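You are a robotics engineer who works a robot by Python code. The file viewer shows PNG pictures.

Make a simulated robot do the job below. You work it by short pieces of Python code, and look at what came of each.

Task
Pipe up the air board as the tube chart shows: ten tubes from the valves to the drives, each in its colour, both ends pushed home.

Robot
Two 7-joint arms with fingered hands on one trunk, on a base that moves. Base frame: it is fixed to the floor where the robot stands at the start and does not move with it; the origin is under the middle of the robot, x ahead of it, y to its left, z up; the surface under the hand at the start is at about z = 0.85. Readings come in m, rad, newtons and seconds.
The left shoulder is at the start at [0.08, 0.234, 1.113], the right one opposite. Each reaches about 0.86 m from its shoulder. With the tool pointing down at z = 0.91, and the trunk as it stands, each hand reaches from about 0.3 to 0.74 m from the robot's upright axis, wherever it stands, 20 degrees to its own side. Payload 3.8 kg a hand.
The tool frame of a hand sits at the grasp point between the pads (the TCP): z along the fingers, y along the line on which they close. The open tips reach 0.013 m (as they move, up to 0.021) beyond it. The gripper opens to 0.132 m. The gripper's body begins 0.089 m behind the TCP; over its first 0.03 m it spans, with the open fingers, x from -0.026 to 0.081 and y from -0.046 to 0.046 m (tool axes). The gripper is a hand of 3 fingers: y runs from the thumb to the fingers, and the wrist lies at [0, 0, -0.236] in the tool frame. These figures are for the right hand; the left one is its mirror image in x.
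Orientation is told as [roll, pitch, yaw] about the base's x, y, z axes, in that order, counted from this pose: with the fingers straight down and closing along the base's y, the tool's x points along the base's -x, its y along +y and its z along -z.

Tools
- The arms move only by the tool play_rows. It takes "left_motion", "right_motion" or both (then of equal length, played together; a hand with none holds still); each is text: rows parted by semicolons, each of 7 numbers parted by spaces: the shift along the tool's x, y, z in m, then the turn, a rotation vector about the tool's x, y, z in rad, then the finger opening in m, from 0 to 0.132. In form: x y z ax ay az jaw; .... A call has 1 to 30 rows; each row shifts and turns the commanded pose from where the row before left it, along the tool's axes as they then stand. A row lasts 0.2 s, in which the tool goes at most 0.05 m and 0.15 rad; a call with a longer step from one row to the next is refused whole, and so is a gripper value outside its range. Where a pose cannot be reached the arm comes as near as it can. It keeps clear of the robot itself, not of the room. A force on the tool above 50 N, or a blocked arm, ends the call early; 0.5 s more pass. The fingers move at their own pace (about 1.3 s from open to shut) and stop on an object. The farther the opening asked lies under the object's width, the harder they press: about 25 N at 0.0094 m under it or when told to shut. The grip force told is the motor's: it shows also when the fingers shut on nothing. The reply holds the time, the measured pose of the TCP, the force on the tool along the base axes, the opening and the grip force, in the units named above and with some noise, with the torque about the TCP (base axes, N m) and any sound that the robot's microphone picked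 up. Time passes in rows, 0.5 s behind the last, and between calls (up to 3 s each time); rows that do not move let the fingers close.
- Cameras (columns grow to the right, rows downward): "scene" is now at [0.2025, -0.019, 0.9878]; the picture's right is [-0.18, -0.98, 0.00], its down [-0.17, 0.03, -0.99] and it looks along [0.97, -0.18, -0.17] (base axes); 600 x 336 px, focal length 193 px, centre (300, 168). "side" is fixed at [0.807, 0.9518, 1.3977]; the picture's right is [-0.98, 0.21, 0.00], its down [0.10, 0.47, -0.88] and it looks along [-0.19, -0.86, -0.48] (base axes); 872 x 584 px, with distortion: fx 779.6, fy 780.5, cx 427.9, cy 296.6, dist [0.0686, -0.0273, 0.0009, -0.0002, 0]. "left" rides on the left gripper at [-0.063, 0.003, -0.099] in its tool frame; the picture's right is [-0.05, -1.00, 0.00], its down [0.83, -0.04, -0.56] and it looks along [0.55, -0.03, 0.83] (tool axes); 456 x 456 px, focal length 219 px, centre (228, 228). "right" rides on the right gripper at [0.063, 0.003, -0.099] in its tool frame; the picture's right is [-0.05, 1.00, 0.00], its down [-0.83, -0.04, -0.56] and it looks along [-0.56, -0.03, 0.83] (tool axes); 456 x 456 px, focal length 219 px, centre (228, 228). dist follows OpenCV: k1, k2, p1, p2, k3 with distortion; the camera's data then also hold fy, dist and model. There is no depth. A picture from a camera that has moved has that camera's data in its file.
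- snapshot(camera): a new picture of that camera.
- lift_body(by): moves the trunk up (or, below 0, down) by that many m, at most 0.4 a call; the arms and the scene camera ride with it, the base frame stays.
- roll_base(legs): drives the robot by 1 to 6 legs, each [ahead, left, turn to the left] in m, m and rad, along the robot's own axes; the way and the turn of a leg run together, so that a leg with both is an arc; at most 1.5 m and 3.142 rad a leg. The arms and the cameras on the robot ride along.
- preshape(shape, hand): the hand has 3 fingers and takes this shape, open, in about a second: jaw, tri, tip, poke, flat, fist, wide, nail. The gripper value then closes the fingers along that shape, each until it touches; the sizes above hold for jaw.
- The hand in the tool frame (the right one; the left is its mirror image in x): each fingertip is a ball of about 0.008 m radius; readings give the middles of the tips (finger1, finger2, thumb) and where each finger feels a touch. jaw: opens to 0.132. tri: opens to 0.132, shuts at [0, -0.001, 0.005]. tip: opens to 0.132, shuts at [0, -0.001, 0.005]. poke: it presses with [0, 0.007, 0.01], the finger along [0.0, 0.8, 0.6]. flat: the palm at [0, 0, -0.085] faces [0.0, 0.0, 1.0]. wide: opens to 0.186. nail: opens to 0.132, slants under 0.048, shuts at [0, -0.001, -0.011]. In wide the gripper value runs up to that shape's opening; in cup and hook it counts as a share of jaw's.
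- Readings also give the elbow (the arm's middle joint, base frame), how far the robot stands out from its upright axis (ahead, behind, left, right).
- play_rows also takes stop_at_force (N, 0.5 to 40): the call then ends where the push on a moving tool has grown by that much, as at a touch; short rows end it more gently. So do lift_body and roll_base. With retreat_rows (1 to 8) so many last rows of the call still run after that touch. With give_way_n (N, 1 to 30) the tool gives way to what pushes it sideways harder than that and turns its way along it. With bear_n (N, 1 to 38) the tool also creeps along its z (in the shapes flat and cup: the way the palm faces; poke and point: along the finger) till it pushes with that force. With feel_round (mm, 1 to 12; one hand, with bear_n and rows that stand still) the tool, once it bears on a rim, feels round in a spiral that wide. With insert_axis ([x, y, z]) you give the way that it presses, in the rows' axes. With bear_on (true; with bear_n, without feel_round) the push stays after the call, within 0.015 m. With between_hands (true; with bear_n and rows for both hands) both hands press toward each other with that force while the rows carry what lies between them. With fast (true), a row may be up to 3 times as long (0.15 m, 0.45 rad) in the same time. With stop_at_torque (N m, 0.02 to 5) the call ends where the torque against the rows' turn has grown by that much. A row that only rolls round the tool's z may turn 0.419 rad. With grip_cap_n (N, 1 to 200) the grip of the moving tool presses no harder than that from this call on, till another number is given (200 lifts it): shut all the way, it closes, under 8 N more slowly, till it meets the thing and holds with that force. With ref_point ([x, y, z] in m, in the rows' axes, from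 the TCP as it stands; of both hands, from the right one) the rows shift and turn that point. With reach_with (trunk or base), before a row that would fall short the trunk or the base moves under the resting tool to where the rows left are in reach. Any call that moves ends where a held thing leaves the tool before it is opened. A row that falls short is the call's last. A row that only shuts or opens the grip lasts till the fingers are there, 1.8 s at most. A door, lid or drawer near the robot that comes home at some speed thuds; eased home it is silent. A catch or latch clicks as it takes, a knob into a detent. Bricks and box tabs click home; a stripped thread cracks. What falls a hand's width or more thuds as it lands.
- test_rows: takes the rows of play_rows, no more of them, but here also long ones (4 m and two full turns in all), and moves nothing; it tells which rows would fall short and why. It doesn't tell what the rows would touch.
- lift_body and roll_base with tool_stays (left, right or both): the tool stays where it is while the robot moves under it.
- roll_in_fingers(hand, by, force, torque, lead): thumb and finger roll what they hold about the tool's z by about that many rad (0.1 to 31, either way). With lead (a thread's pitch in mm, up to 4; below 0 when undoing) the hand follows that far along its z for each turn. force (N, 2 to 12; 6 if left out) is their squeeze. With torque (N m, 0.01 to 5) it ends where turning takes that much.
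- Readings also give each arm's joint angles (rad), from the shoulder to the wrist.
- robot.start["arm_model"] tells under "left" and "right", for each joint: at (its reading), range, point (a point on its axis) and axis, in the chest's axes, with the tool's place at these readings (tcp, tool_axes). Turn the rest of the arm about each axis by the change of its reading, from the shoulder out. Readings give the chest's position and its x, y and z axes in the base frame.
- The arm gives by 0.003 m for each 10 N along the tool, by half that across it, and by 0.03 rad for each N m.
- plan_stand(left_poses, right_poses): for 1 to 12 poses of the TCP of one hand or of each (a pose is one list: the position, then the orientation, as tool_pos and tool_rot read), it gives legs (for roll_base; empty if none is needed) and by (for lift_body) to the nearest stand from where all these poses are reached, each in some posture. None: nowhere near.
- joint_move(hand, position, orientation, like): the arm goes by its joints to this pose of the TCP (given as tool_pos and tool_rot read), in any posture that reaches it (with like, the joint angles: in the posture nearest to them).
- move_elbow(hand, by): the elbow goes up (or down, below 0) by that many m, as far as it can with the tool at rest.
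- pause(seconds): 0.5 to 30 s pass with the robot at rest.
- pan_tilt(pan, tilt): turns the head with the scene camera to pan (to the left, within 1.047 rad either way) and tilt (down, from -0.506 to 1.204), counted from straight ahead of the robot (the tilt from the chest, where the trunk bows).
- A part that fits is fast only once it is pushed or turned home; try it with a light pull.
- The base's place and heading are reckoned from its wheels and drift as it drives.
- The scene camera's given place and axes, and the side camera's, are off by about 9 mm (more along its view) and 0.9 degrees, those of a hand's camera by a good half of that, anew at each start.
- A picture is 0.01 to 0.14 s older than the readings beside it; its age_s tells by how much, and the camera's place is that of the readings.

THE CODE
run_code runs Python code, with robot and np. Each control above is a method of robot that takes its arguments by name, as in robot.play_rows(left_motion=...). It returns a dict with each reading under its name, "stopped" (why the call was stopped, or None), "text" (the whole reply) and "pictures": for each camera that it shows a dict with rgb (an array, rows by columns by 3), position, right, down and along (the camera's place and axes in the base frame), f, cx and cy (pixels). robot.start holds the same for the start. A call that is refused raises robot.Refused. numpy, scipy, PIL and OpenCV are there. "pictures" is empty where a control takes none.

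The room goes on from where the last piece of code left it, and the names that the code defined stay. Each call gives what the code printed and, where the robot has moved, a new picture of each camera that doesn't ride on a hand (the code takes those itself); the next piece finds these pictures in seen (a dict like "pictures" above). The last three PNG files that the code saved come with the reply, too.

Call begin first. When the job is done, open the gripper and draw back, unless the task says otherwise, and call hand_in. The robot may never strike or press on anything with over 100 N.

Request:
begin()

```text
The code runs in /workdir/runs/start0.
t: 0.0
left_tool_pos: [0.3407, 0.148, 1.1028]
left_tool_rot: [0.0, 0.001, 0.002]
left_wrist_force: [0.3, -0.6, 0.6]
left_ft_torque: [-0.02, 0.02, -0.05]
left_grip_width: 0.1318
left_grasp_force: 0.1
left_shape: jaw
left_fingertips: [[-0.0118, 0.0743, 0.0051], [0.0115, 0.0745, 0.0053], [-0.0004, -0.0759, 0.0036]]
left_joint angles: [2.124, 1.194, -0.848, 2.117, -0.96, 1.92, 0.012]
left_elbow: [0.3194, 0.4209, 1.2198]
right_tool_pos: [0.4578, -0.2209, 1.1743]
right_tool_rot: [0.0, -0.001, 0.0]
right_wrist_force: [0.6, -0.6, 0.2]
right_ft_torque: [-0.01, -0.01, 0.0]
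right_grip_width: 0.1318
right_grasp_force: 0.0
right_shape: jaw
right_fingertips: [[0.0115, 0.0741, 0.006], [-0.0121, 0.0739, 0.0041], [-0.0004, -0.0755, 0.0031]]
right_joint angles: [2.716, -0.206, 1.719, 1.576, 1.087, 2.011, 0.653]
right_elbow: [0.2773, -0.0251, 1.271]
trunk travel left (down, up): [-0.4, 0.082]
robot x, y, heading: [0.0002, -0.0005, 0.002]
stands out: [0.51, 0.28, 0.494, 0.314]
chest position: [0.0335, 0.0004, 1.1012]
chest axes: [[0.9148, 0.0, -0.4039], [0.0, 1.0, 0.0], [0.4039, 0.0, 0.9148]]
head pan, tilt: [-0.182, 0.173]
at 0 s; pictures: scene, side
```

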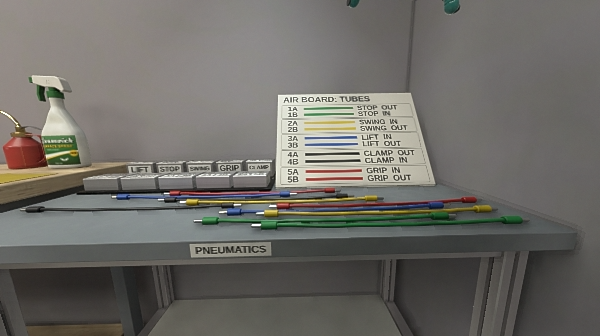

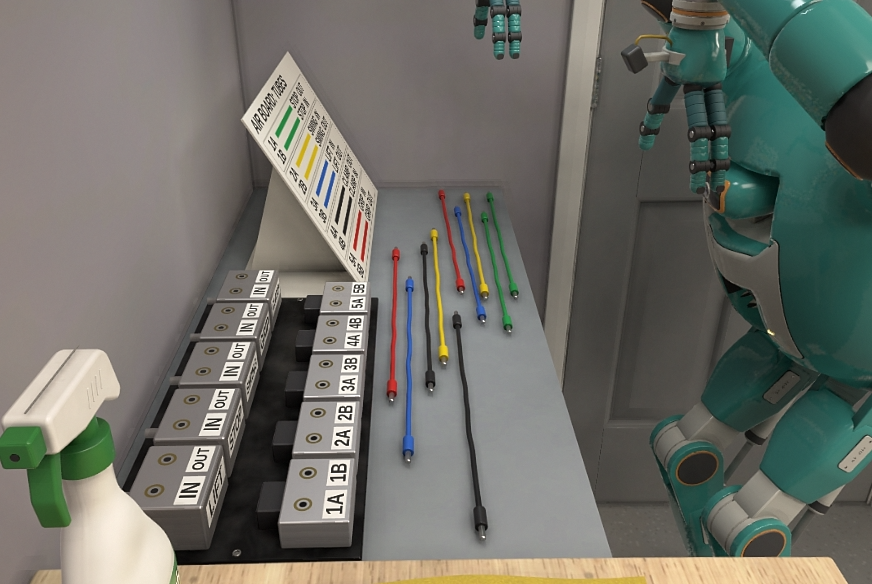

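```python
from PIL import Image
import cv2, json
print(robot.start.keys())
print(robot.start['text'])
print(robot.start['arm_model'])
for k,p in robot.start['pictures'].items():
    print(k,{a:b for a,b in p.items() if a!='rgb'})
def save(rgb,name,s=1,crop=None):
    im=Image.fromarray(rgb)
    if crop: im=im.crop(crop)
    if s!=1: im=im.resize((int(im.width*s),int(im.height*s)),Image.LANCZOS)
    im.save(name)
save(robot.start['pictures']['scene']['rgb'],'a.png',4,(260,80,450,200))
r=robot.snapshot(camera='left'); print(r.keys(), r['text'])
save(r['pictures']['left']['rgb'],'l.png',2)
r=robot.snapshot(camera='right')
save(r['pictures']['right']['rgb'],'r.png',2)
```

```text
dict_keys(['stopped', 'text', 't', 'left_tool_pos', 'left_tool_rot', 'left_wrist_force', 'left_ft_torque', 'left_grip_width', 'left_grasp_force', 'left_shape', 'left_fingertips', 'left_joint angles', 'left_elbow', 'right_tool_pos', 'right_tool_rot', 'right_wrist_force', 'right_ft_torque', 'right_grip_width', 'right_grasp_force', 'right_shape', 'right_fingertips', 'right_joint angles', 'right_elbow', 'trunk travel left (down, up)', 'robot x, y, heading', 'stands out', 'chest position', 'chest axes', 'head pan, tilt', 'pictures', 'arm_model'])
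t: 0.0
left_tool_pos: [0.3407, 0.148, 1.1028]
left_tool_rot: [0.0, 0.001, 0.002]
left_wrist_force: [0.3, -0.6, 0.6]
left_ft_torque: [-0.02, 0.02, -0.05]
left_grip_width: 0.1318
left_grasp_force: 0.1
left_shape: jaw
left_fingertips: [[-0.0118, 0.0743, 0.0051], [0.0115, 0.0745, 0.0053], [-0.0004, -0.0759, 0.0036]]
left_joint angles: [2.124, 1.194, -0.848, 2.117, -0.96, 1.92, 0.012]
left_elbow: [0.3194, 0.4209, 1.2198]
right_tool_pos: [0.4578, -0.2209, 1.1743]
right_tool_rot: [0.0, -0.001, 0.0]
right_wrist_force: [0.6, -0.6, 0.2]
right_ft_torque: [-0.01, -0.01, 0.0]
right_grip_width: 0.1318
right_grasp_force: 0.0
right_shape: jaw
right_fingertips: [[0.0115, 0.0741, 0.006], [-0.0121, 0.0739, 0.0041], [-0.0004, -0.0755, 0.0031]]
right_joint angles: [2.716, -0.206, 1.719, 1.576, 1.087, 2.011, 0.653]
right_elbow: [0.2773, -0.0251, 1.271]
trunk travel left (down, up): [-0.4, 0.082]
robot x, y, heading: [0.0002, -0.0005, 0.002]
stands out: [0.51, 0.28, 0.494, 0.314]
chest position: [0.0335, 0.0004, 1.1012]
chest axes: [[0.9148, 0.0, -0.4039], [0.0, 1.0, 0.0], [0.4039, 0.0, 0.9148]]
head pan, tilt: [-0.182, 0.173]
{'left': {'at': [2.12337, 1.19415, -0.84893, 2.11656, -0.96011, 1.91899, 0.01222], 'range': [[-1.15192, 2.96706], [-0.40143, 2.56563], [-2.56563, 2.56563], [0.03491, 2.51327], [-2.86234, 2.86234], [-2.00713, 2.00713], [-3.00197, 3.00197]], 'point': [[0.02, 0.1739, 0.0], [0.0374, 0.2337, 0.0297], [0.0889, 0.2964, 0.0824], [0.2137, 0.4216, 0.2257], [0.2155, 0.3377, 0.2795], [0.1856, 0.1475, 0.3419], [0.2078, 0.1475, 0.2916]], 'axis': [[0.0, -0.9553, -0.2955], [-0.5248, -0.2516, 0.8132], [-0.5331, -0.6477, -0.5444], [0.8324, -0.2864, -0.4744], [0.1474, 0.9397, -0.3087], [0.9149, -0.011, 0.4034], [-0.4035, 0.0008, 0.915]], 'slides': [False, False, False, False, False, False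, False], 'tcp': [0.281, 0.1473, 0.1257], 'tool_axes': [[-0.915, -0.0013, -0.4035], [-0.0009, 1.0, -0.0012], [0.4035, -0.0008, -0.915]]}, 'right': {'at': [2.71556, -0.2056, 1.71915, 1.57551, 1.08734, 2.00992, 0.65258], 'range': [[-1.15192, 2.96706], [-0.40143, 2.56563], [-2.56563, 2.56563], [0.03491, 2.51327], [-2.86234, 2.86234], [-2.00713, 2.00713], [-3.00197, 3.00197]], 'point': [[0.02, -0.1739, 0.0], [0.0284, -0.2314, 0.0372], [0.0634, -0.1639, 0.097], [0.1548, -0.0275, 0.2546], [0.1971, -0.0754, 0.3312], [0.264, -0.2209, 0.4549], [0.2863, -0.2209, 0.4046]], 'axis': [[0.0, -0.9553, 0.2955], [0.9106, -0.1221, -0.3948], [0.3616, 0.6981, 0.618], [0.871, -0.0165, -0.491], [0.3308, -0.7191, 0.6111], [0.7264, 0.6074, 0.3215], [0.4046, 0.0002, -0.9145]], 'slides': [False, False, False, False, False, False, False], 'tcp': [0.3597, -0.2209, 0.2387], 'tool_axes': [[-0.9145, -0.0002, -0.4046], [-0.0003, 1.0, 0.0001], [0.4046, 0.0002, -0.9145]]}}
scene {'position': array([ 0.2025, -0.019 ,  0.9878]), 'right': array([-0.1801, -0.9836,  0.    ]), 'down': array([-0.1685,  0.0309, -0.9852]), 'along': array([ 0.9691, -0.1774, -0.1713]), 'f': 192.6, 'cx': 300.0, 'cy': 168.0, 'age_s': 0.018}
right {'position': array([ 0.396 , -0.2168,  1.274 ]), 'right': array([0.0516, 0.9987, 0.0017]), 'down': array([ 0.8297, -0.0439,  0.5565]), 'along': array([ 0.5559, -0.0273, -0.8308]), 'f': 218.8, 'cx': 228.0, 'cy': 228.0, 'age_s': 0.047}
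left {'position': array([0.4023, 0.1505, 1.202 ]), 'right': array([ 5.330e-02, -9.986e-01, -4.000e-04]), 'down': array([-0.8301, -0.0446,  0.5558]), 'along': array([-0.5551, -0.0293, -0.8313]), 'f': 218.8, 'cx': 228.0, 'cy': 228.0, 'age_s': 0.031}
side {'position': array([0.807 , 0.9518, 1.3977]), 'right': array([-0.977 ,  0.2134,  0.    ]), 'down': array([ 0.1026,  0.4697, -0.8768]), 'along': array([-0.1871, -0.8566, -0.4808]), 'f': 779.6, 'cx': 427.9, 'cy': 296.6, 'fy': 780.5, 'dist': array([ 0.0686, -0.0273,  0.0009, -0.0002,  0.    ]), 'model': 'radial', 'age_s': 0.081}
dict_keys(['stopped', 'text', 'taken', 'pictures']) taken
at 0 s; pictures: a.png, l.png, r.png
```

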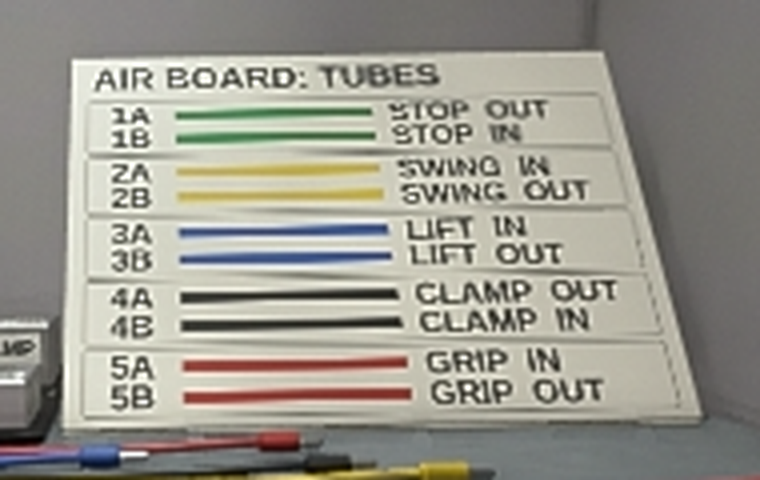

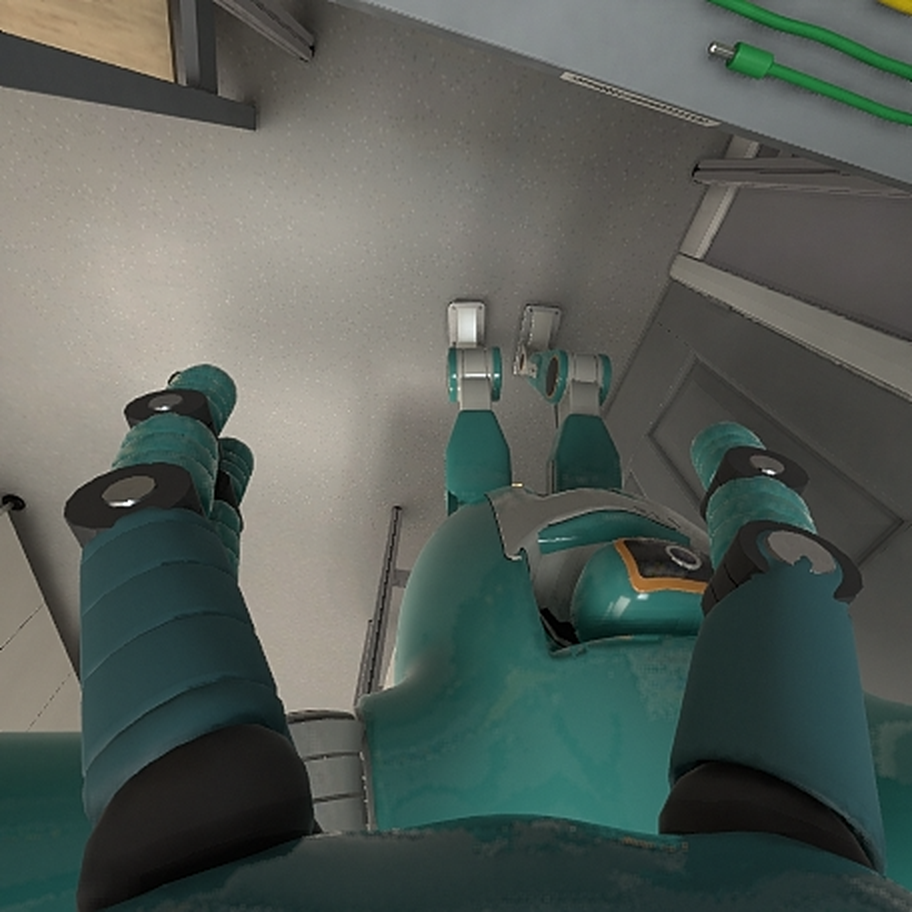

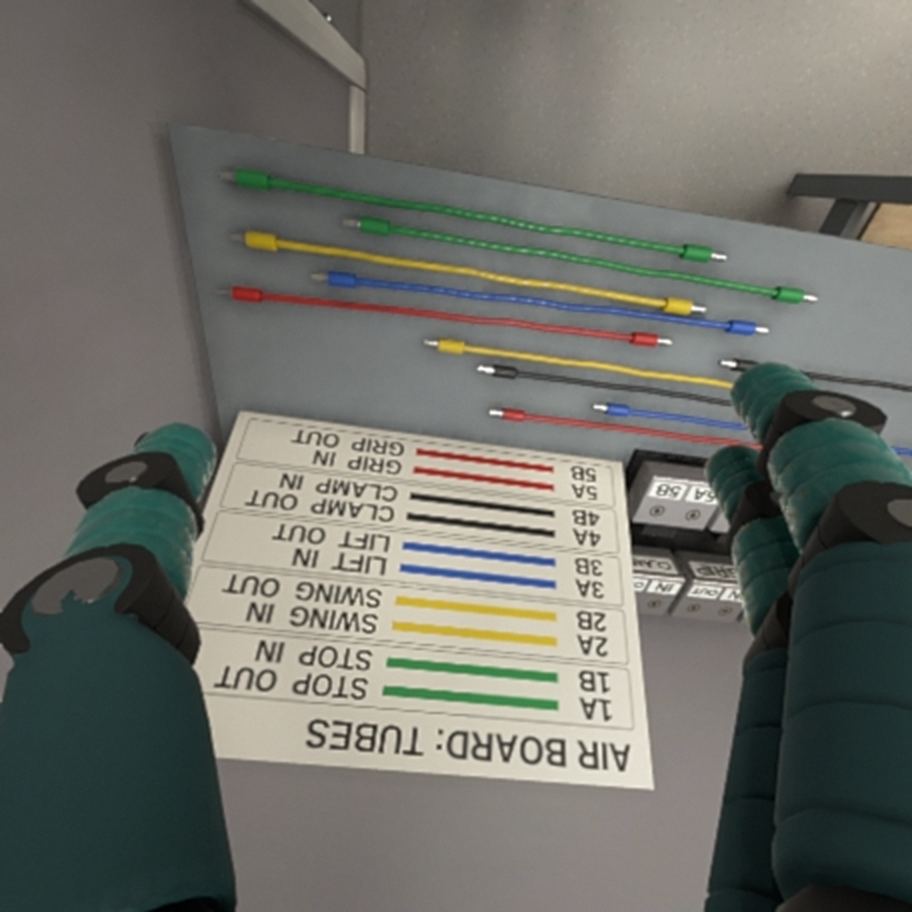

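```python
from scipy.spatial.transform import Rotation as Rot
np.set_printoptions(precision=4,suppress=True,linewidth=160)
R0=np.diag([-1.,1,-1])
def rpy2R(r): return Rot.from_euler('xyz',r).as_matrix()@R0
def R2rpy(R): return Rot.from_matrix(R@R0.T).as_euler('xyz')
def ray(p,u,v):
    if 'dist' in p:
        K=np.array([[p['f'],0,p['cx']],[0,p['fy'],p['cy']],[0,0,1]])
        x,y=cv2.undistortPoints(np.array([[[u,v]]],float),K,np.array(p['dist']))[0,0]
    else: x,y=(u-p['cx'])/p['f'],(v-p['cy'])/p['f']
    d=p['along']+x*p['right']+y*p['down']; return np.array(p['position']),d/np.linalg.norm(d)
def onz(p,u,v,z):
    o,d=ray(p,u,v); return o+d*(z-o[2])/d[2]
def proj(p,X):
    d=np.array(X)-p['position']; z=d@p['along']; x=d@p['right']/z; y=d@p['down']/z
    if 'dist' in p:
        k1,k2,p1,p2,k3=p['dist']; r2=x*x+y*y; g=1+k1*r2+k2*r2*r2
        x,y=x*g+2*p1*x*y+p2*(r2+2*x*x), y*g+p1*(r2+2*y*y)+2*p2*x*y
        return np.array([p['cx']+p['f']*x,p['cy']+p['fy']*y])
    return np.array([p['cx']+p['f']*x,p['cy']+p['f']*y])
def tri(obs):
    A=np.zeros((3,3));b=np.zeros(3)
    for p,u,v in obs:
        o,d=ray(p,u,v);M=np.eye(3)-np.outer(d,d);A+=M;b+=M@o
    X=np.linalg.solve(A,b); return X,[proj(p,X)-[u,v] for p,u,v in obs]
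P0=robot.start['pictures']
S,C,Rr=P0['side'],P0['scene'],P0['right']
print('green1 plug',tri([(S,514,287),(C,269,225),(Rr,348,126.5)]))
print('green2 plug',tri([(S,507,322),(C,210,221),(Rr,394,147)]))
print('chart top left',tri([(S,242,121),(C,278,94),(Rr,326,394)]))
print('chart top right',tri([(S,288,52),(C,411,93)]))
print('bottle',tri([(S,60,352),(C,48,76)]))
for n,(u,v) in dict(tblFR=(506,185),tblFL=(610,555),tblBR=(255,187),blkL=(481,520),blkR=(457,321)).items(): print(n,onz(S,u,v,0.85))
for n,(u,v) in dict(v1A=(303,504),v1B=(307,474),v5B=(331,290),dLin=(154,491),dCout=(242,276)).items(): print(n,onz(S,u,v,0.89))
save(S['rgb'],'a.png',3,(100,250,450,580))
save(C['rgb'],'b.png',4,(0,140,300,240))
```

```text
green1 plug (array([ 0.4687, -0.0157,  0.8587]), [array([-2.0135, -1.5997]), array([-4.2674, -0.1598]), array([-2.602 , -1.9597])])
green2 plug (array([0.5086, 0.0764, 0.8561]), [array([-2.4593, -1.1668]), array([-4.907 , -1.3183]), array([-3.7632, -1.7826])])
chart top left (array([ 0.8343, -0.0695,  1.1158]), [array([-5.1329, -3.931 ]), array([ 1.3803, -1.2447]), array([ 1.9533, -7.2921])])
chart top right (array([ 0.7463, -0.4616,  1.1135]), [array([-0.267 ,  0.9942]), array([ 0.2641, -0.5795])])
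bottle (array([0.9166, 0.5812, 1.165 ]), [array([ 7.8829, 24.4276]), array([ 2.6013, -3.8817])])
tblFR [ 0.3458 -0.4378  0.85  ]
tblFL [0.5364 0.4857 0.85  ]
tblBR [ 0.8288 -0.5306  0.85  ]
blkL [0.6389 0.4203 0.85  ]
blkR [0.5695 0.053  0.85  ]
v1A [0.8037 0.4053 0.89  ]
v1B [0.7971 0.366  0.89  ]
v5B [0.7355 0.0004 0.89  ]
dLin [0.9362 0.3576 0.89  ]
dCout [ 0.8539 -0.0683  0.89  ]
at 0 s; pictures: a.png, b.png
```

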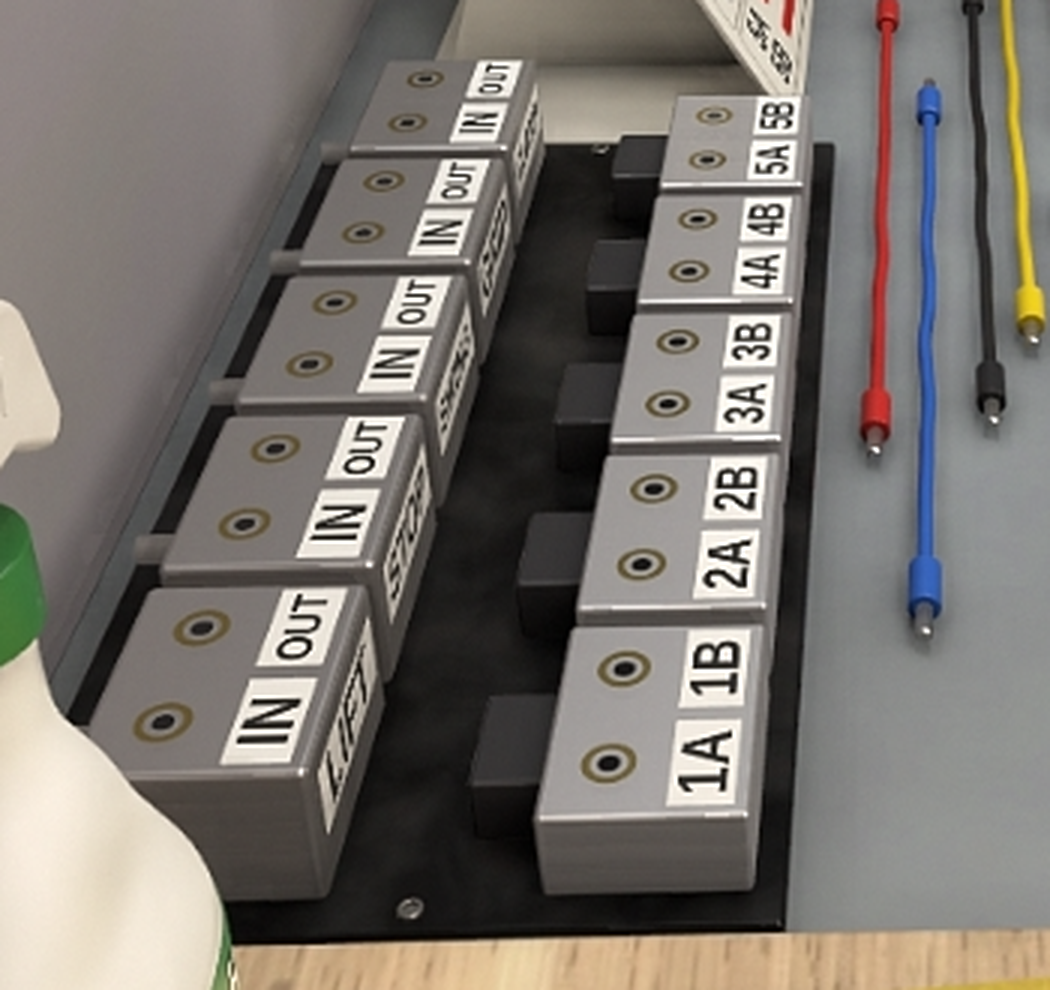

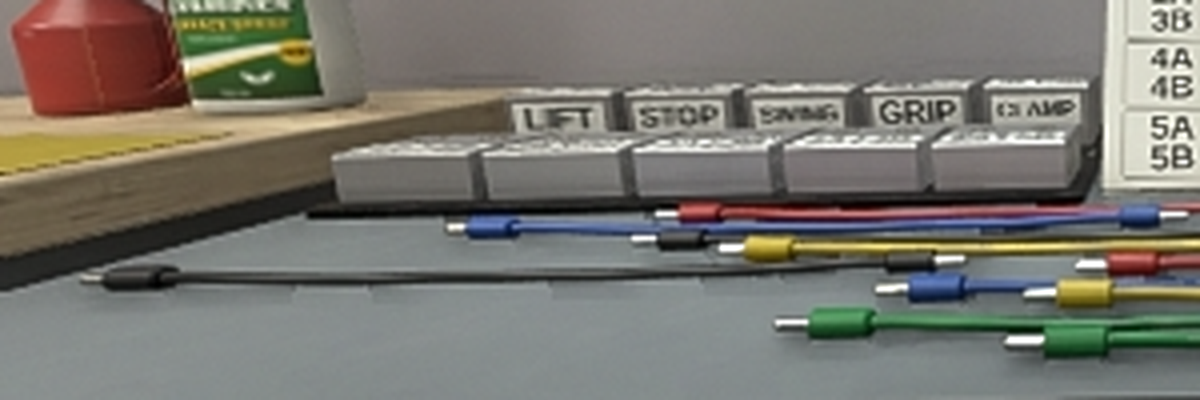

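```python
ims=[]
LOOK={}
for pan,tilt in [(0.9,0.2),(0.3,0.7),(-0.9,0.3)]:
    r=robot.pan_tilt(pan=pan,tilt=tilt)
    p=r['pictures'].get('scene') or robot.snapshot(camera='scene')['pictures']['scene']
    LOOK[(pan,tilt)]=p
    print({a:b for a,b in p.items() if a!='rgb'})
    save(p['rgb'],f'h{len(LOOK)}.png',2)
print(r['text'])
```

```text
{'position': array([0.1722, 0.0758, 0.985 ]), 'right': array([ 0.7177, -0.6963,  0.    ]), 'down': array([-0.1377, -0.1419, -0.9803]), 'along': array([ 0.6826,  0.7036, -0.1977]), 'f': 192.6, 'cx': 300.0, 'cy': 168.0, 'age_s': 0.036}
{'position': array([0.189 , 0.0281, 0.9336]), 'right': array([ 0.2971, -0.9548,  0.    ]), 'down': array([-0.6159, -0.1917, -0.7641]), 'along': array([ 0.7296,  0.2271, -0.645 ]), 'f': 192.6, 'cx': 300.0, 'cy': 168.0, 'age_s': 0.034}
{'position': array([ 0.1722, -0.0757,  0.9741]), 'right': array([-0.7172, -0.6969,  0.    ]), 'down': array([-0.2072,  0.2133, -0.9548]), 'along': array([ 0.6653, -0.6848, -0.2974]), 'f': 192.6, 'cx': 300.0, 'cy': 168.0, 'age_s': 0.032}
t: 4.7
left_tool_pos: [0.3407, 0.148, 1.1028]
left_tool_rot: [0.0, 0.001, 0.002]
left_wrist_force: [0.6, 0.0, 0.0]
left_ft_torque: [0.01, 0.0, 0.0]
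left_grip_width: 0.1318
left_grasp_force: 0.0
left_shape: jaw
left_fingertips: [[-0.0118, 0.0743, 0.0051], [0.0115, 0.0745, 0.0053], [-0.0004, -0.0759, 0.0036]]
left_joint angles: [2.124, 1.194, -0.848, 2.117, -0.96, 1.92, 0.012]
left_elbow: [0.3194, 0.4209, 1.2198]
right_tool_pos: [0.4578, -0.2209, 1.1743]
right_tool_rot: [0.0, -0.001, 0.0]
right_wrist_force: [-0.8, -0.2, -0.5]
right_ft_torque: [0.01, -0.02, 0.02]
right_grip_width: 0.1318
right_grasp_force: 0.0
right_shape: jaw
right_fingertips: [[0.0115, 0.0741, 0.006], [-0.0121, 0.0739, 0.0041], [-0.0004, -0.0755, 0.0031]]
right_joint angles: [2.716, -0.206, 1.719, 1.576, 1.087, 2.011, 0.653]
right_elbow: [0.2773, -0.0251, 1.271]
trunk travel left (down, up): [-0.4, 0.082]
robot x, y, heading: [0.0002, -0.0005, 0.002]
stands out: [0.51, 0.28, 0.494, 0.314]
chest position: [0.0335, 0.0004, 1.1012]
chest axes: [[0.9148, 0.0, -0.4039], [0.0, 1.0, 0.0], [0.4039, 0.0, 0.9148]]
head pan, tilt: [-0.799, 0.302]
cut short: leg 1
at 5 s; pictures: scene, side, h1.png, h2.png, h3.png
```

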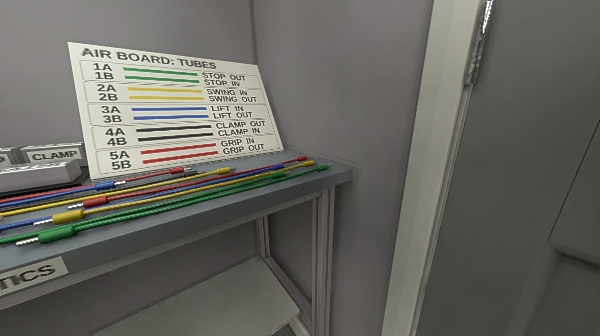

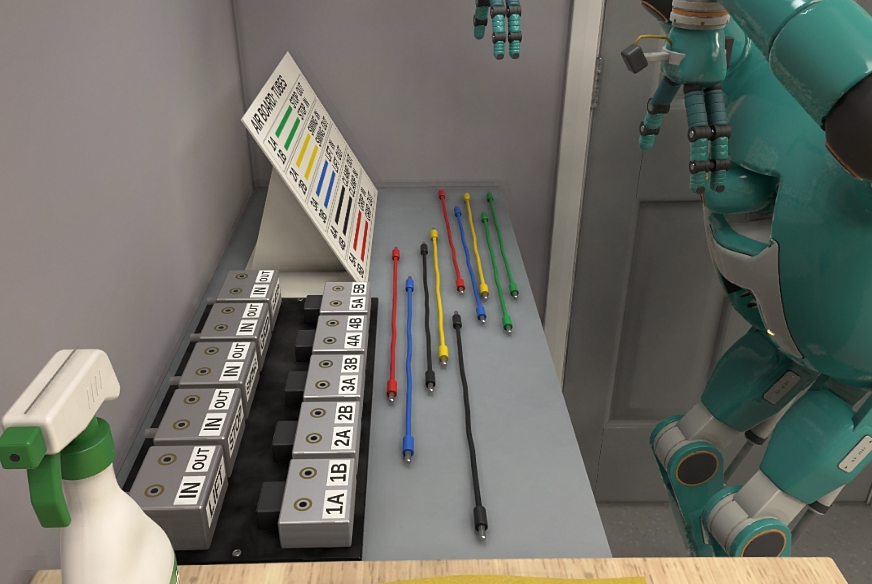

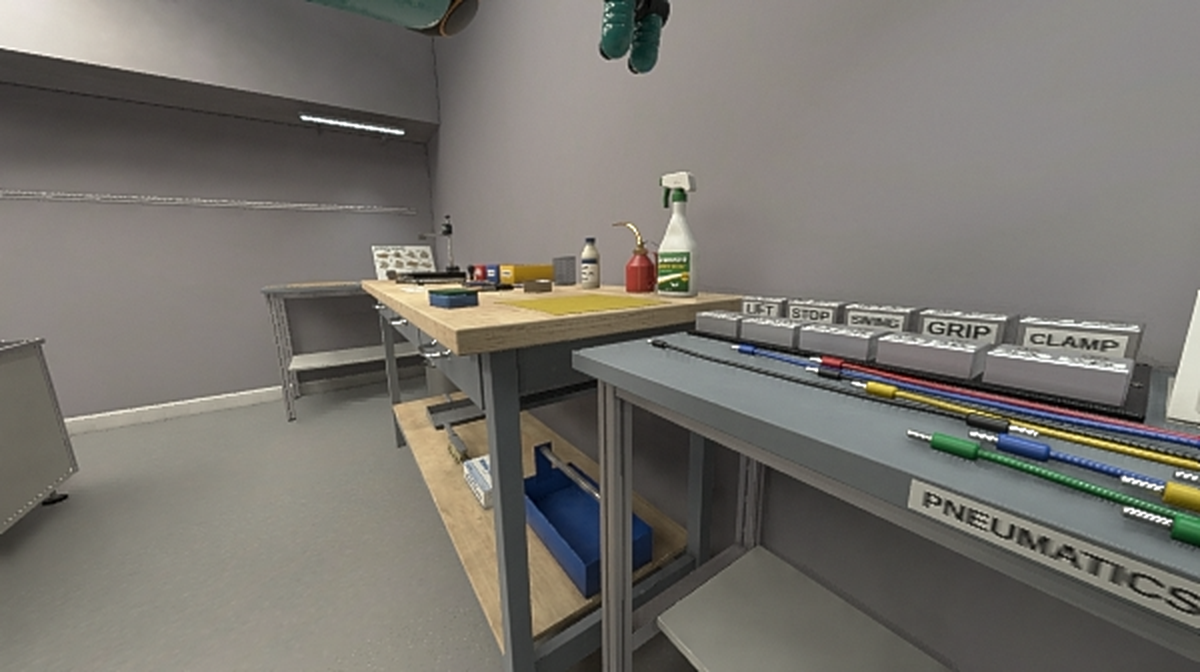

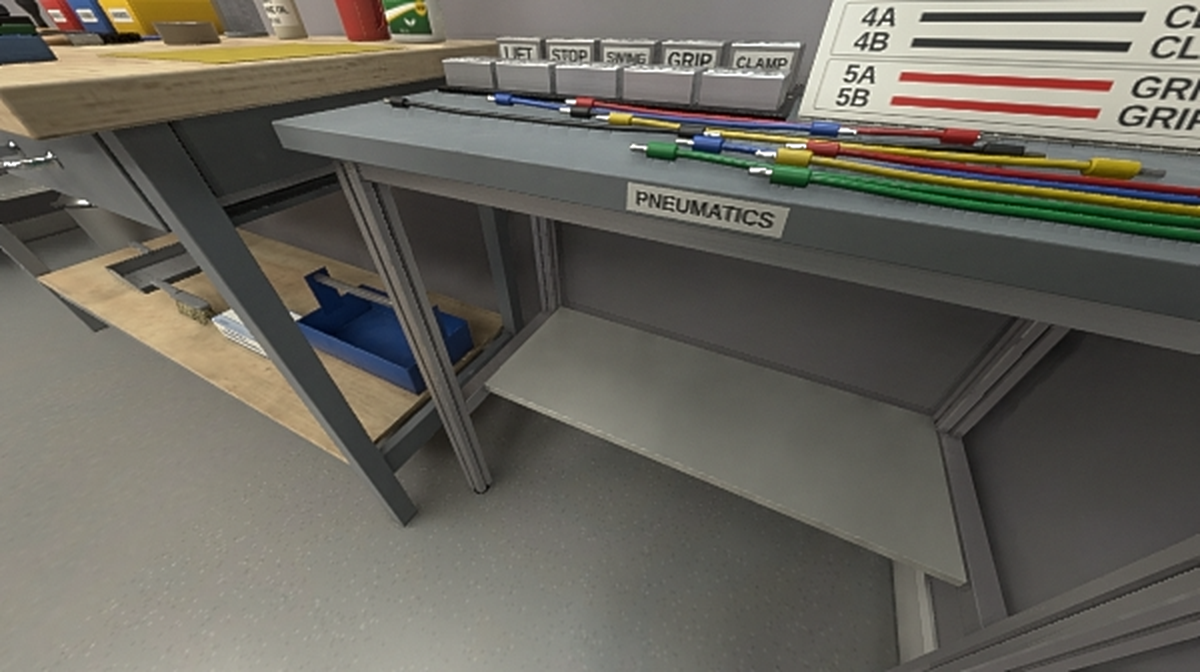

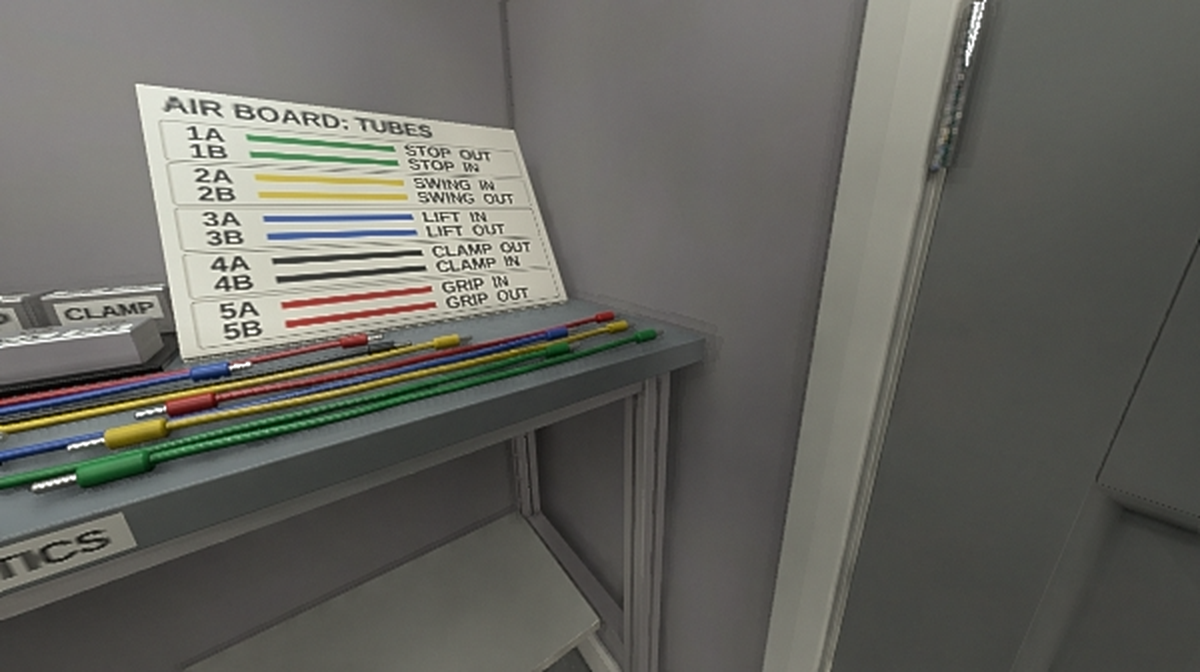

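```python
r=robot.pan_tilt(pan=0,tilt=0.4)
r=robot.lift_body(by=0.08); print(r['text'])
r=robot.roll_base(legs=[[0.056,0.274,0],[0,0,-0.205]]); print(r['text'])
```

```text
t: 7.8
left_tool_pos: [0.3432, 0.1474, 1.1779]
left_tool_rot: [-0.002, 0.006, 0.0]
left_wrist_force: [-0.6, 0.3, 0.0]
left_ft_torque: [-0.02, 0.01, 0.0]
left_grip_width: 0.1318
left_grasp_force: 0.0
left_shape: jaw
left_fingertips: [[-0.0118, 0.0743, 0.0051], [0.0115, 0.0745, 0.0053], [-0.0004, -0.0759, 0.0036]]
left_joint angles: [1.707, 1.018, -0.759, 1.963, -1.124, 2.011, -0.101]
left_elbow: [0.287, 0.4068, 1.2745]
right_tool_pos: [0.4614, -0.2201, 1.2505]
right_tool_rot: [-0.002, 0.005, -0.001]
right_wrist_force: [-0.2, 0.2, 0.8]
right_ft_torque: [0.01, 0.0, -0.02]
right_grip_width: 0.1318
right_grasp_force: 0.0
right_shape: jaw
right_fingertips: [[0.0115, 0.0741, 0.006], [-0.0121, 0.0739, 0.0041], [-0.0004, -0.0755, 0.0031]]
right_joint angles: [2.388, -0.171, 1.806, 1.365, 1.203, 2.007, 0.792]
right_elbow: [0.2515, -0.0535, 1.3536]
trunk travel left (down, up): [-0.48, 0.002]
robot x, y, heading: [0.0002, -0.0005, 0.002]
stands out: [0.514, 0.28, 0.48, 0.318]
chest position: [-0.0155, 0.0, 1.1837]
chest axes: [[0.9916, 0.0, -0.1292], [0.0, 1.0, -0.0001], [0.1292, 0.0001, 0.9916]]
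head pan, tilt: [-0.002, 0.4]
t: 11.4
left_tool_pos: [0.4176, 0.3433, 1.1821]
left_tool_rot: [0.001, -0.001, -0.213]
left_wrist_force: [-0.1, 0.3, 0.3]
left_ft_torque: [0.04, 0.02, 0.0]
left_grip_width: 0.1318
left_grasp_force: 0.0
left_shape: jaw
left_fingertips: [[-0.0118, 0.0743, 0.0051], [0.0115, 0.0745, 0.0053], [-0.0004, -0.0759, 0.0036]]
left_joint angles: [1.712, 1.018, -0.759, 1.963, -1.122, 2.012, -0.099]
left_elbow: [0.4207, 0.6116, 1.2828]
right_tool_pos: [0.4551, -0.042, 1.2545]
right_tool_rot: [0.002, -0.001, -0.212]
right_wrist_force: [-0.3, -0.5, -0.1]
right_ft_torque: [0.06, 0.02, 0.0]
right_grip_width: 0.1318
right_grasp_force: 0.1
right_shape: jaw
right_fingertips: [[0.0115, 0.0741, 0.006], [-0.0121, 0.0739, 0.0041], [-0.0004, -0.0755, 0.0031]]
right_joint angles: [2.391, -0.168, 1.805, 1.365, 1.203, 2.009, 0.791]
right_elbow: [0.2865, 0.1651, 1.3568]
trunk travel left (down, up): [-0.48, 0.001]
robot x, y, heading: [0.056, 0.2735, -0.21]
stands out: [0.511, 0.28, 0.479, 0.319]
chest position: [0.0372, 0.2748, 1.1828]
chest axes: [[0.9696, -0.209, -0.127], [0.2108, 0.9775, 0.0007], [0.124, -0.0274, 0.9919]]
head pan, tilt: [-0.002, 0.4]
at 11 s; pictures: scene, side
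```

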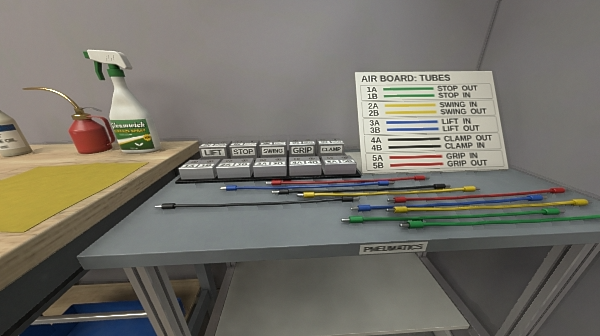

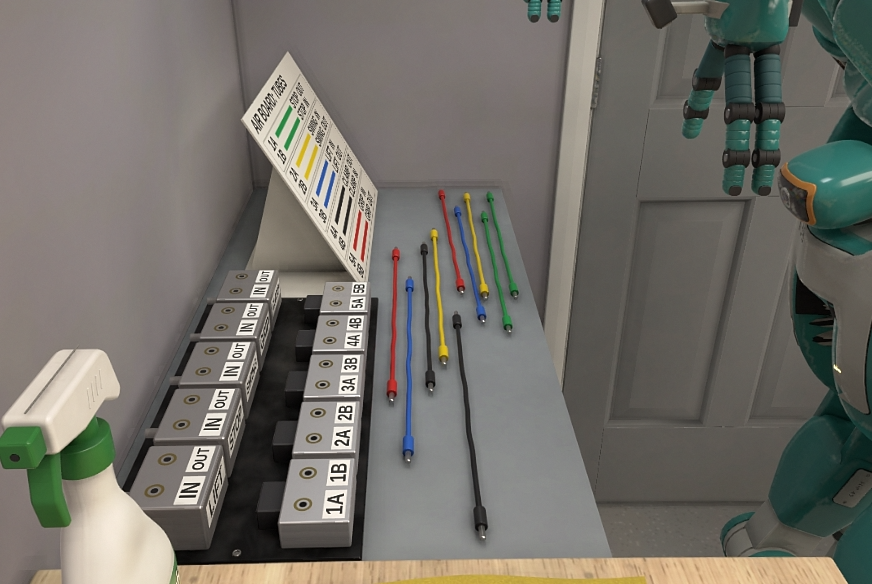

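```python
PSI=-0.205
TR=Rot.from_euler('z',PSI).as_matrix()   # table axes in base
def T2B(p): return TR@np.array(p,float)
def B2T(p): return TR.T@np.array(p,float)
ST={}
def upd(r):
    global ST
    if 'left_tool_pos' in r: ST=r
    return r
def pose(h,r=None):
    r=r or ST
    return np.array(r[h+'_tool_pos']),rpy2R(r[h+'_tool_rot'])
AM=robot.start['arm_model']
def fk(h,q,chest=None):
    m=AM[h]; R=np.eye(3); t=np.zeros(3); pts=[];axs=[]
    for i in range(7):
        a=np.array(m['axis'][i]); a/=np.linalg.norm(a); p=np.array(m['point'][i])
        pts.append(R@p+t); axs.append(R@a)
        Ri=Rot.from_rotvec(a*(q[i]-m['at'][i])).as_matrix()
        t=t+R@(p-Ri@p); R=R@Ri
    cp,cR=chest or chest_now()
    P=cp+cR@(R@np.array(m['tcp'])+t); RR=cR@R@np.array(m['tool_axes']).T
    return P,RR,np.array([cp+cR@p for p in pts]),np.array([cR@a for a in axs])
def chest_now(): return np.array(ST['chest position']),np.array(ST['chest axes']).T
r=upd(robot.roll_base(legs=[[0.14,0,0]])); print(r['text'])
for h in ('left','right'):
    P,RR,_,_=fk(h,ST[h+'_joint angles']); print(P-pose(h)[0],Rot.from_matrix(RR.T@pose(h)[1]).as_rotvec())
for sh in ('tri','nail','tip'):
    r=upd(robot.preshape(shape=sh,hand='left'))
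    print(sh,r['left_fingertips'])
    r=upd(robot.play_rows(left_motion='0 0 0 0 0 0 0.014'))
    print(sh,r['left_fingertips'],r['left_grip_width'])
    a=robot.snapshot(camera='left')['pictures']['left']['rgb']; b=robot.snapshot(camera='side')['pictures']['side']['rgb']
    im=Image.new('RGB',(456+456,456)); im.paste(Image.fromarray(a),(0,0)); im.paste(Image.fromarray(b).crop((450,0,750,300)).resize((456,456)),(456,0)); im.save(sh+'.png')
```

```text
t: 13.4
left_tool_pos: [0.5518, 0.3161, 1.1831]
left_tool_rot: [-0.001, -0.003, -0.213]
left_wrist_force: [-0.9, -1.0, 0.5]
left_ft_torque: [-0.03, -0.02, 0.01]
left_grip_width: 0.1318
left_grasp_force: 0.1
left_shape: jaw
left_fingertips: [[-0.0118, 0.0743, 0.0051], [0.0115, 0.0745, 0.0053], [-0.0004, -0.0759, 0.0036]]
left_joint angles: [1.712, 1.019, -0.757, 1.965, -1.122, 2.012, -0.099]
left_elbow: [0.56, 0.5798, 1.2786]
right_tool_pos: [0.5909, -0.0691, 1.2548]
right_tool_rot: [-0.002, -0.004, -0.21]
right_wrist_force: [-0.2, 1.0, 0.6]
right_ft_torque: [0.01, -0.04, 0.0]
right_grip_width: 0.1318
right_grasp_force: 0.1
right_shape: jaw
right_fingertips: [[0.0115, 0.0741, 0.006], [-0.0121, 0.0739, 0.0041], [-0.0004, -0.0755, 0.0031]]
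right_joint angles: [2.391, -0.169, 1.805, 1.365, 1.201, 2.009, 0.791]
right_elbow: [0.4221, 0.1369, 1.3529]
trunk travel left (down, up): [-0.48, 0.001]
robot x, y, heading: [0.1908, 0.2405, -0.211]
stands out: [0.509, 0.28, 0.48, 0.318]
chest position: [0.1719, 0.2477, 1.1837]
chest axes: [[0.9699, -0.2086, -0.1258], [0.2103, 0.9776, 0.0], [0.123, -0.0265, 0.9921]]
head pan, tilt: [-0.002, 0.4]
[0.0011 0.0004 0.0011] [-0.0005  0.0002  0.0005]
[-0.0002  0.0009  0.0006] [ 0.0022 -0.0009 -0.0017]
tri [[-0.0118, 0.0743, 0.0051], [0.0115, 0.0745, 0.0053], [-0.0004, -0.0759, 0.0036]]
tri [[-0.0117, 0.0129, 0.0053], [0.0122, 0.0127, 0.0052], [-0.0001, -0.0164, 0.0045]] 0.0145
nail [[-0.0117, 0.0723, 0.0061], [0.0122, 0.0719, 0.0056], [0.0005, -0.0733, 0.0054]]
nail [[-0.0122, 0.0153, -0.011], [0.0124, 0.0151, -0.0111], [-0.0003, -0.0172, -0.0119]] 0.0149
tip [[-0.0117, 0.07, 0.0058], [0.0118, 0.0709, 0.006], [-0.0004, -0.0728, 0.005]]
tip [[-0.0117, 0.0138, 0.0051], [0.0122, 0.0138, 0.0051], [0.0, -0.0171, 0.0034]] 0.0125
at 25 s; pictures: scene, side, tri.png, nail.png, tip.png
```

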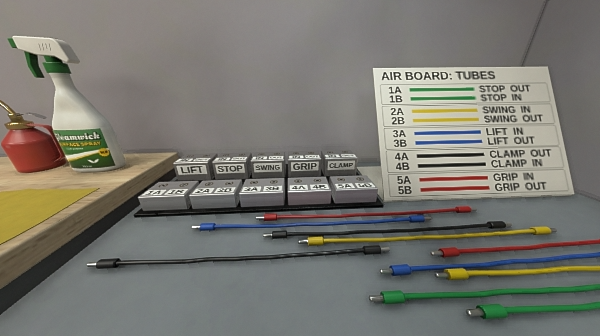

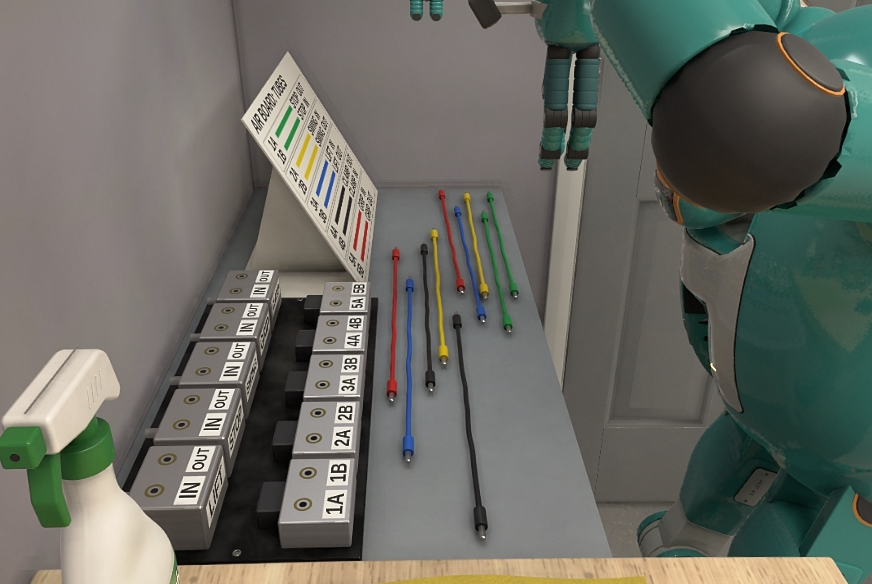

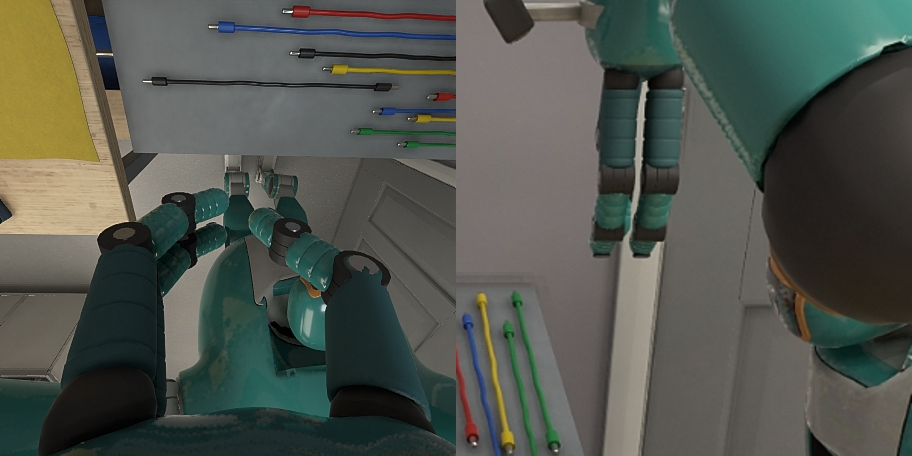

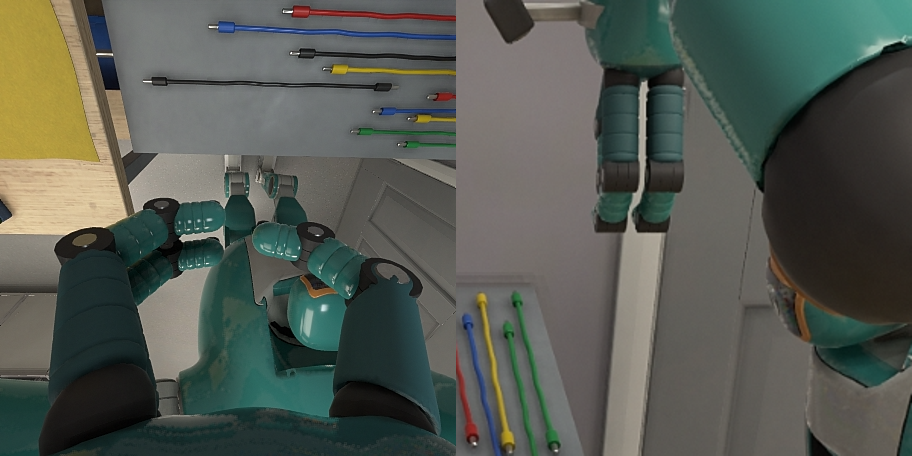

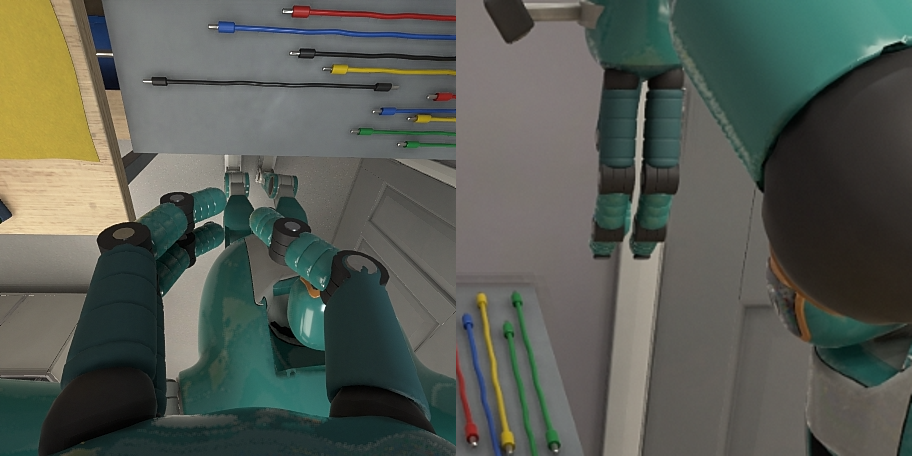

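```python
from scipy.optimize import least_squares
def ik(h,P,R,q0,chest=None,w=0.02):
    rg=np.array(AM[h]['range']); q0=np.clip(np.array(q0,float),rg[:,0]+0.02,rg[:,1]-0.02)
    def f(q):
        p,r,_,_=fk(h,q,chest); return np.r_[(p-P)*10,Rot.from_matrix(r.T@R).as_rotvec()*2,w*(q-q0)]
    s=least_squares(f,q0,bounds=(rg[:,0]+0.01,rg[:,1]-0.01)); return s.x,np.linalg.norm(s.fun[:3])/10,np.linalg.norm(s.fun[3:6])/2
GRIP={'left':0.014,'right':0.132}
def path_rows(P0,Ra,wps,g,step=0.03,astep=0.1,n=None):
    rows=[];Pp,Rp=P0,Ra
    for (P1,R1) in wps:
        Pa,Rs=Pp,Rp
        rv=Rot.from_matrix(Rs.T@R1).as_rotvec()
        k=n or max(1,int(np.ceil(max(np.linalg.norm(P1-Pa)/step,np.linalg.norm(rv)/astep))))
        for i in range(1,k+1):
            P=Pa+(P1-Pa)*i/k; R=Rs@Rot.from_rotvec(rv*i/k).as_matrix()
            rows.append(np.r_[Rp.T@(P-Pp),Rot.from_matrix(Rp.T@R).as_rotvec(),g]); Pp,Rp=P,R
    return rows
def txt(rows): return '; '.join(' '.join('%.5f'%x for x in r) for r in rows)
def poseT(h,r=None):
    P,R=pose(h,r); return TR.T@P,TR.T@R
def brief(h):
    P,R=poseT(h)
    return f"{h} T-pos {P} z {R[:,2].round(3)} x {R[:,0].round(3)} F {B2T(ST[h+'_wrist_force']).round(1)} w {ST[h+'_grip_width']} gf {ST[h+'_grasp_force']} q {ST[h+'_joint angles']} elbow {B2T(ST[h+'_elbow']).round(3)} stop {ST['stopped']}"
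def extra(r):
    keys=set(robot.start.keys())
    return [l for l in r['text'].split('\n') if l.split(':')[0] not in keys]
def mv(h,P=None,R=None,g=None,step=0.03,astep=0.1,test=False,quiet=False,**kw):
    "move to pose given in the table frame"
    P0,Ra=poseT(h)
    P=P0 if P is None else np.array(P,float); R=Ra if R is None else R
    if g is not None and not test: GRIP[h]=g
    rows=path_rows(P0,Ra,[(P,R)],GRIP[h],step,astep)
    if test:
        rows=path_rows(P0,Ra,[(P,R)],GRIP[h],0.1,0.3)
        return robot.test_rows(**{h+'_motion':txt(rows)})['text']
    for i in range(0,len(rows),30):
        r=upd(robot.play_rows(**{h+'_motion':txt(rows[i:i+30])},**kw))
        e=extra(r)
        if e and not quiet: print('  !',e)
        if r['stopped']: break
    if not quiet: print(brief(h))
    return r
def RT(yaw=0,pitch=0,roll=0):
    return Rot.from_euler('xyz',[roll,pitch,yaw],degrees=True).as_matrix()@R0
def snap(cam):
    p=robot.snapshot(camera=cam)['pictures'][cam]
    p=dict(p); p['cam']=cam
    if cam in('left','right'): p['tool']=poseT(cam)
    p['base']=ST['robot x, y, heading']
    for k in('position','right','down','along'): p[k]=B2T(p[k])
    return p
ql=ST['left_joint angles']; qm=np.array(ql)*[1,1,-1,1,-1,1,-1]
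p,rr,_,_=fk('right',qm); print(B2T(p),TR.T@rr); print(brief('left')); print(brief('right'))
```

```text
[ 0.135  -0.2712  1.298 ] [[-0.2002  0.9401 -0.2757]
 [ 0.9408  0.1059 -0.322 ]
 [-0.2735 -0.3239 -0.9057]]
left T-pos [0.4789 0.4226 1.1818] z [ 0.003 -0.001 -1.   ] x [-1.     0.008 -0.003] F [ 0.2 -0.2 -0.4] w 0.0125 gf 0.0 q [1.712, 1.019, -0.757, 1.965, -1.122, 2.011, -0.099] elbow [0.43  0.682 1.279] stop None
right T-pos [0.5943 0.0536 1.2534] z [ 0.002 -0.001 -1.   ] x [-1.     0.005 -0.002] F [ 0.5  0.2 -0.2] w 0.1318 gf 0.0 q [2.391, -0.168, 1.805, 1.363, 1.201, 2.011, 0.792] elbow [0.386 0.22  1.356] stop None
at 25 s; pictures: none, as the robot has not moved
```

```python
import itertools
best=[]
Pm=T2B([0.4789,0.137,1.1818]);Rm=TR@RT(180)
for s in itertools.product([1,-1],repeat=3):
  for j7 in(-3,-1.57,0,1.57,3):
    q0=[ql[0],ql[1],ql[2]*s[0],ql[3],ql[4]*s[1],ql[5]*s[2],j7]
    q,e1,e2=ik('right',Pm,Rm,q0)
    if e1<0.003 and e2<0.02: best.append(tuple(np.r_[q.round(2),B2T(fk('right',q)[2][3]).round(2)]))
for b in sorted(set(best)): print(np.array(b))
print(B2T(fk('left',ql)[2][3]))
```

```text
[ 1.74  1.   -0.8   1.95 -1.12  1.99 -0.11  0.42 -0.13  1.29]
[ 1.74  1.   -0.79  1.95 -1.13  2.   -0.1   0.43 -0.12  1.28]
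[ 1.82  1.06 -0.92  1.95  2.05 -1.91  2.99  0.41 -0.13  1.31]
[ 1.88  1.09 -1.    1.95 -1.07  1.86 -0.18  0.4  -0.14  1.32]
[ 1.91  1.1  -1.04  1.95 -1.05  1.83 -0.19  0.4  -0.14  1.33]
[ 1.97  1.13 -1.13  1.95  2.11 -1.78  2.92  0.39 -0.14  1.34]
[ 2.04  1.15 -1.22  1.96 -1.    1.73 -0.25  0.38 -0.14  1.35]
[ 2.1   1.16 -1.3   1.96 -0.98  1.7  -0.28  0.38 -0.14  1.36]
[0.4272 0.6822 1.2794]
at 25 s; pictures: none, as the robot has not moved
```

```python
qt=np.array([1.88,1.09,-1.0,1.95,-1.07,1.86,-0.18]); qs=np.array(ST['right_joint angles'])
for t in np.linspace(0,1,6):
    p,rr,pts,_=fk('right',qs+(qt-qs)*t); print(B2T(p),B2T(pts[3]))
def jm(h,P,R,like=None):
    kw={} if like is None else {'like':list(map(float,like))}
    r=upd(robot.joint_move(hand=h,position=list(T2B(P)),orientation=list(R2rpy(TR@R)),**kw)); print(extra(r),brief(h)); return r
r=jm('right',[0.52,0.10,1.22],RT(180),qt)
```

```text
[0.5933 0.0532 1.2536] [0.3865 0.2207 1.3535]
[ 0.4186 -0.1359  1.3679] [0.4157 0.1466 1.3744]
[ 0.2106 -0.0936  1.4448] [0.431  0.0732 1.3789]
[0.17   0.0943 1.4432] [0.4352 0.0028 1.3694]
[0.3147 0.2118 1.3445] [ 0.4278 -0.0665  1.3485]
[0.4803 0.136  1.1821] [ 0.4035 -0.1356  1.3203]
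Traceback (most recent call last):
  File "code8", line 8, in <module>
    r=jm('right',[0.52,0.10,1.22],RT(180),qt)
  File "code8", line 7, in jm
    r=upd(robot.joint_move(hand=h,position=list(T2B(P)),orientation=list(R2rpy(TR@R)),**kw)); print(extra(r),brief(h)); return r
          ~~~~~~~~~~~~~~~~^^^^^^^^^^^^^^^^^^^^^^^^^^^^^^^^^^^^^^^^^^^^^^^^^^^^^^^^^^^^^^^^^
Refused: it found no way there; nothing moved
at 25 s; pictures: scene, side
```

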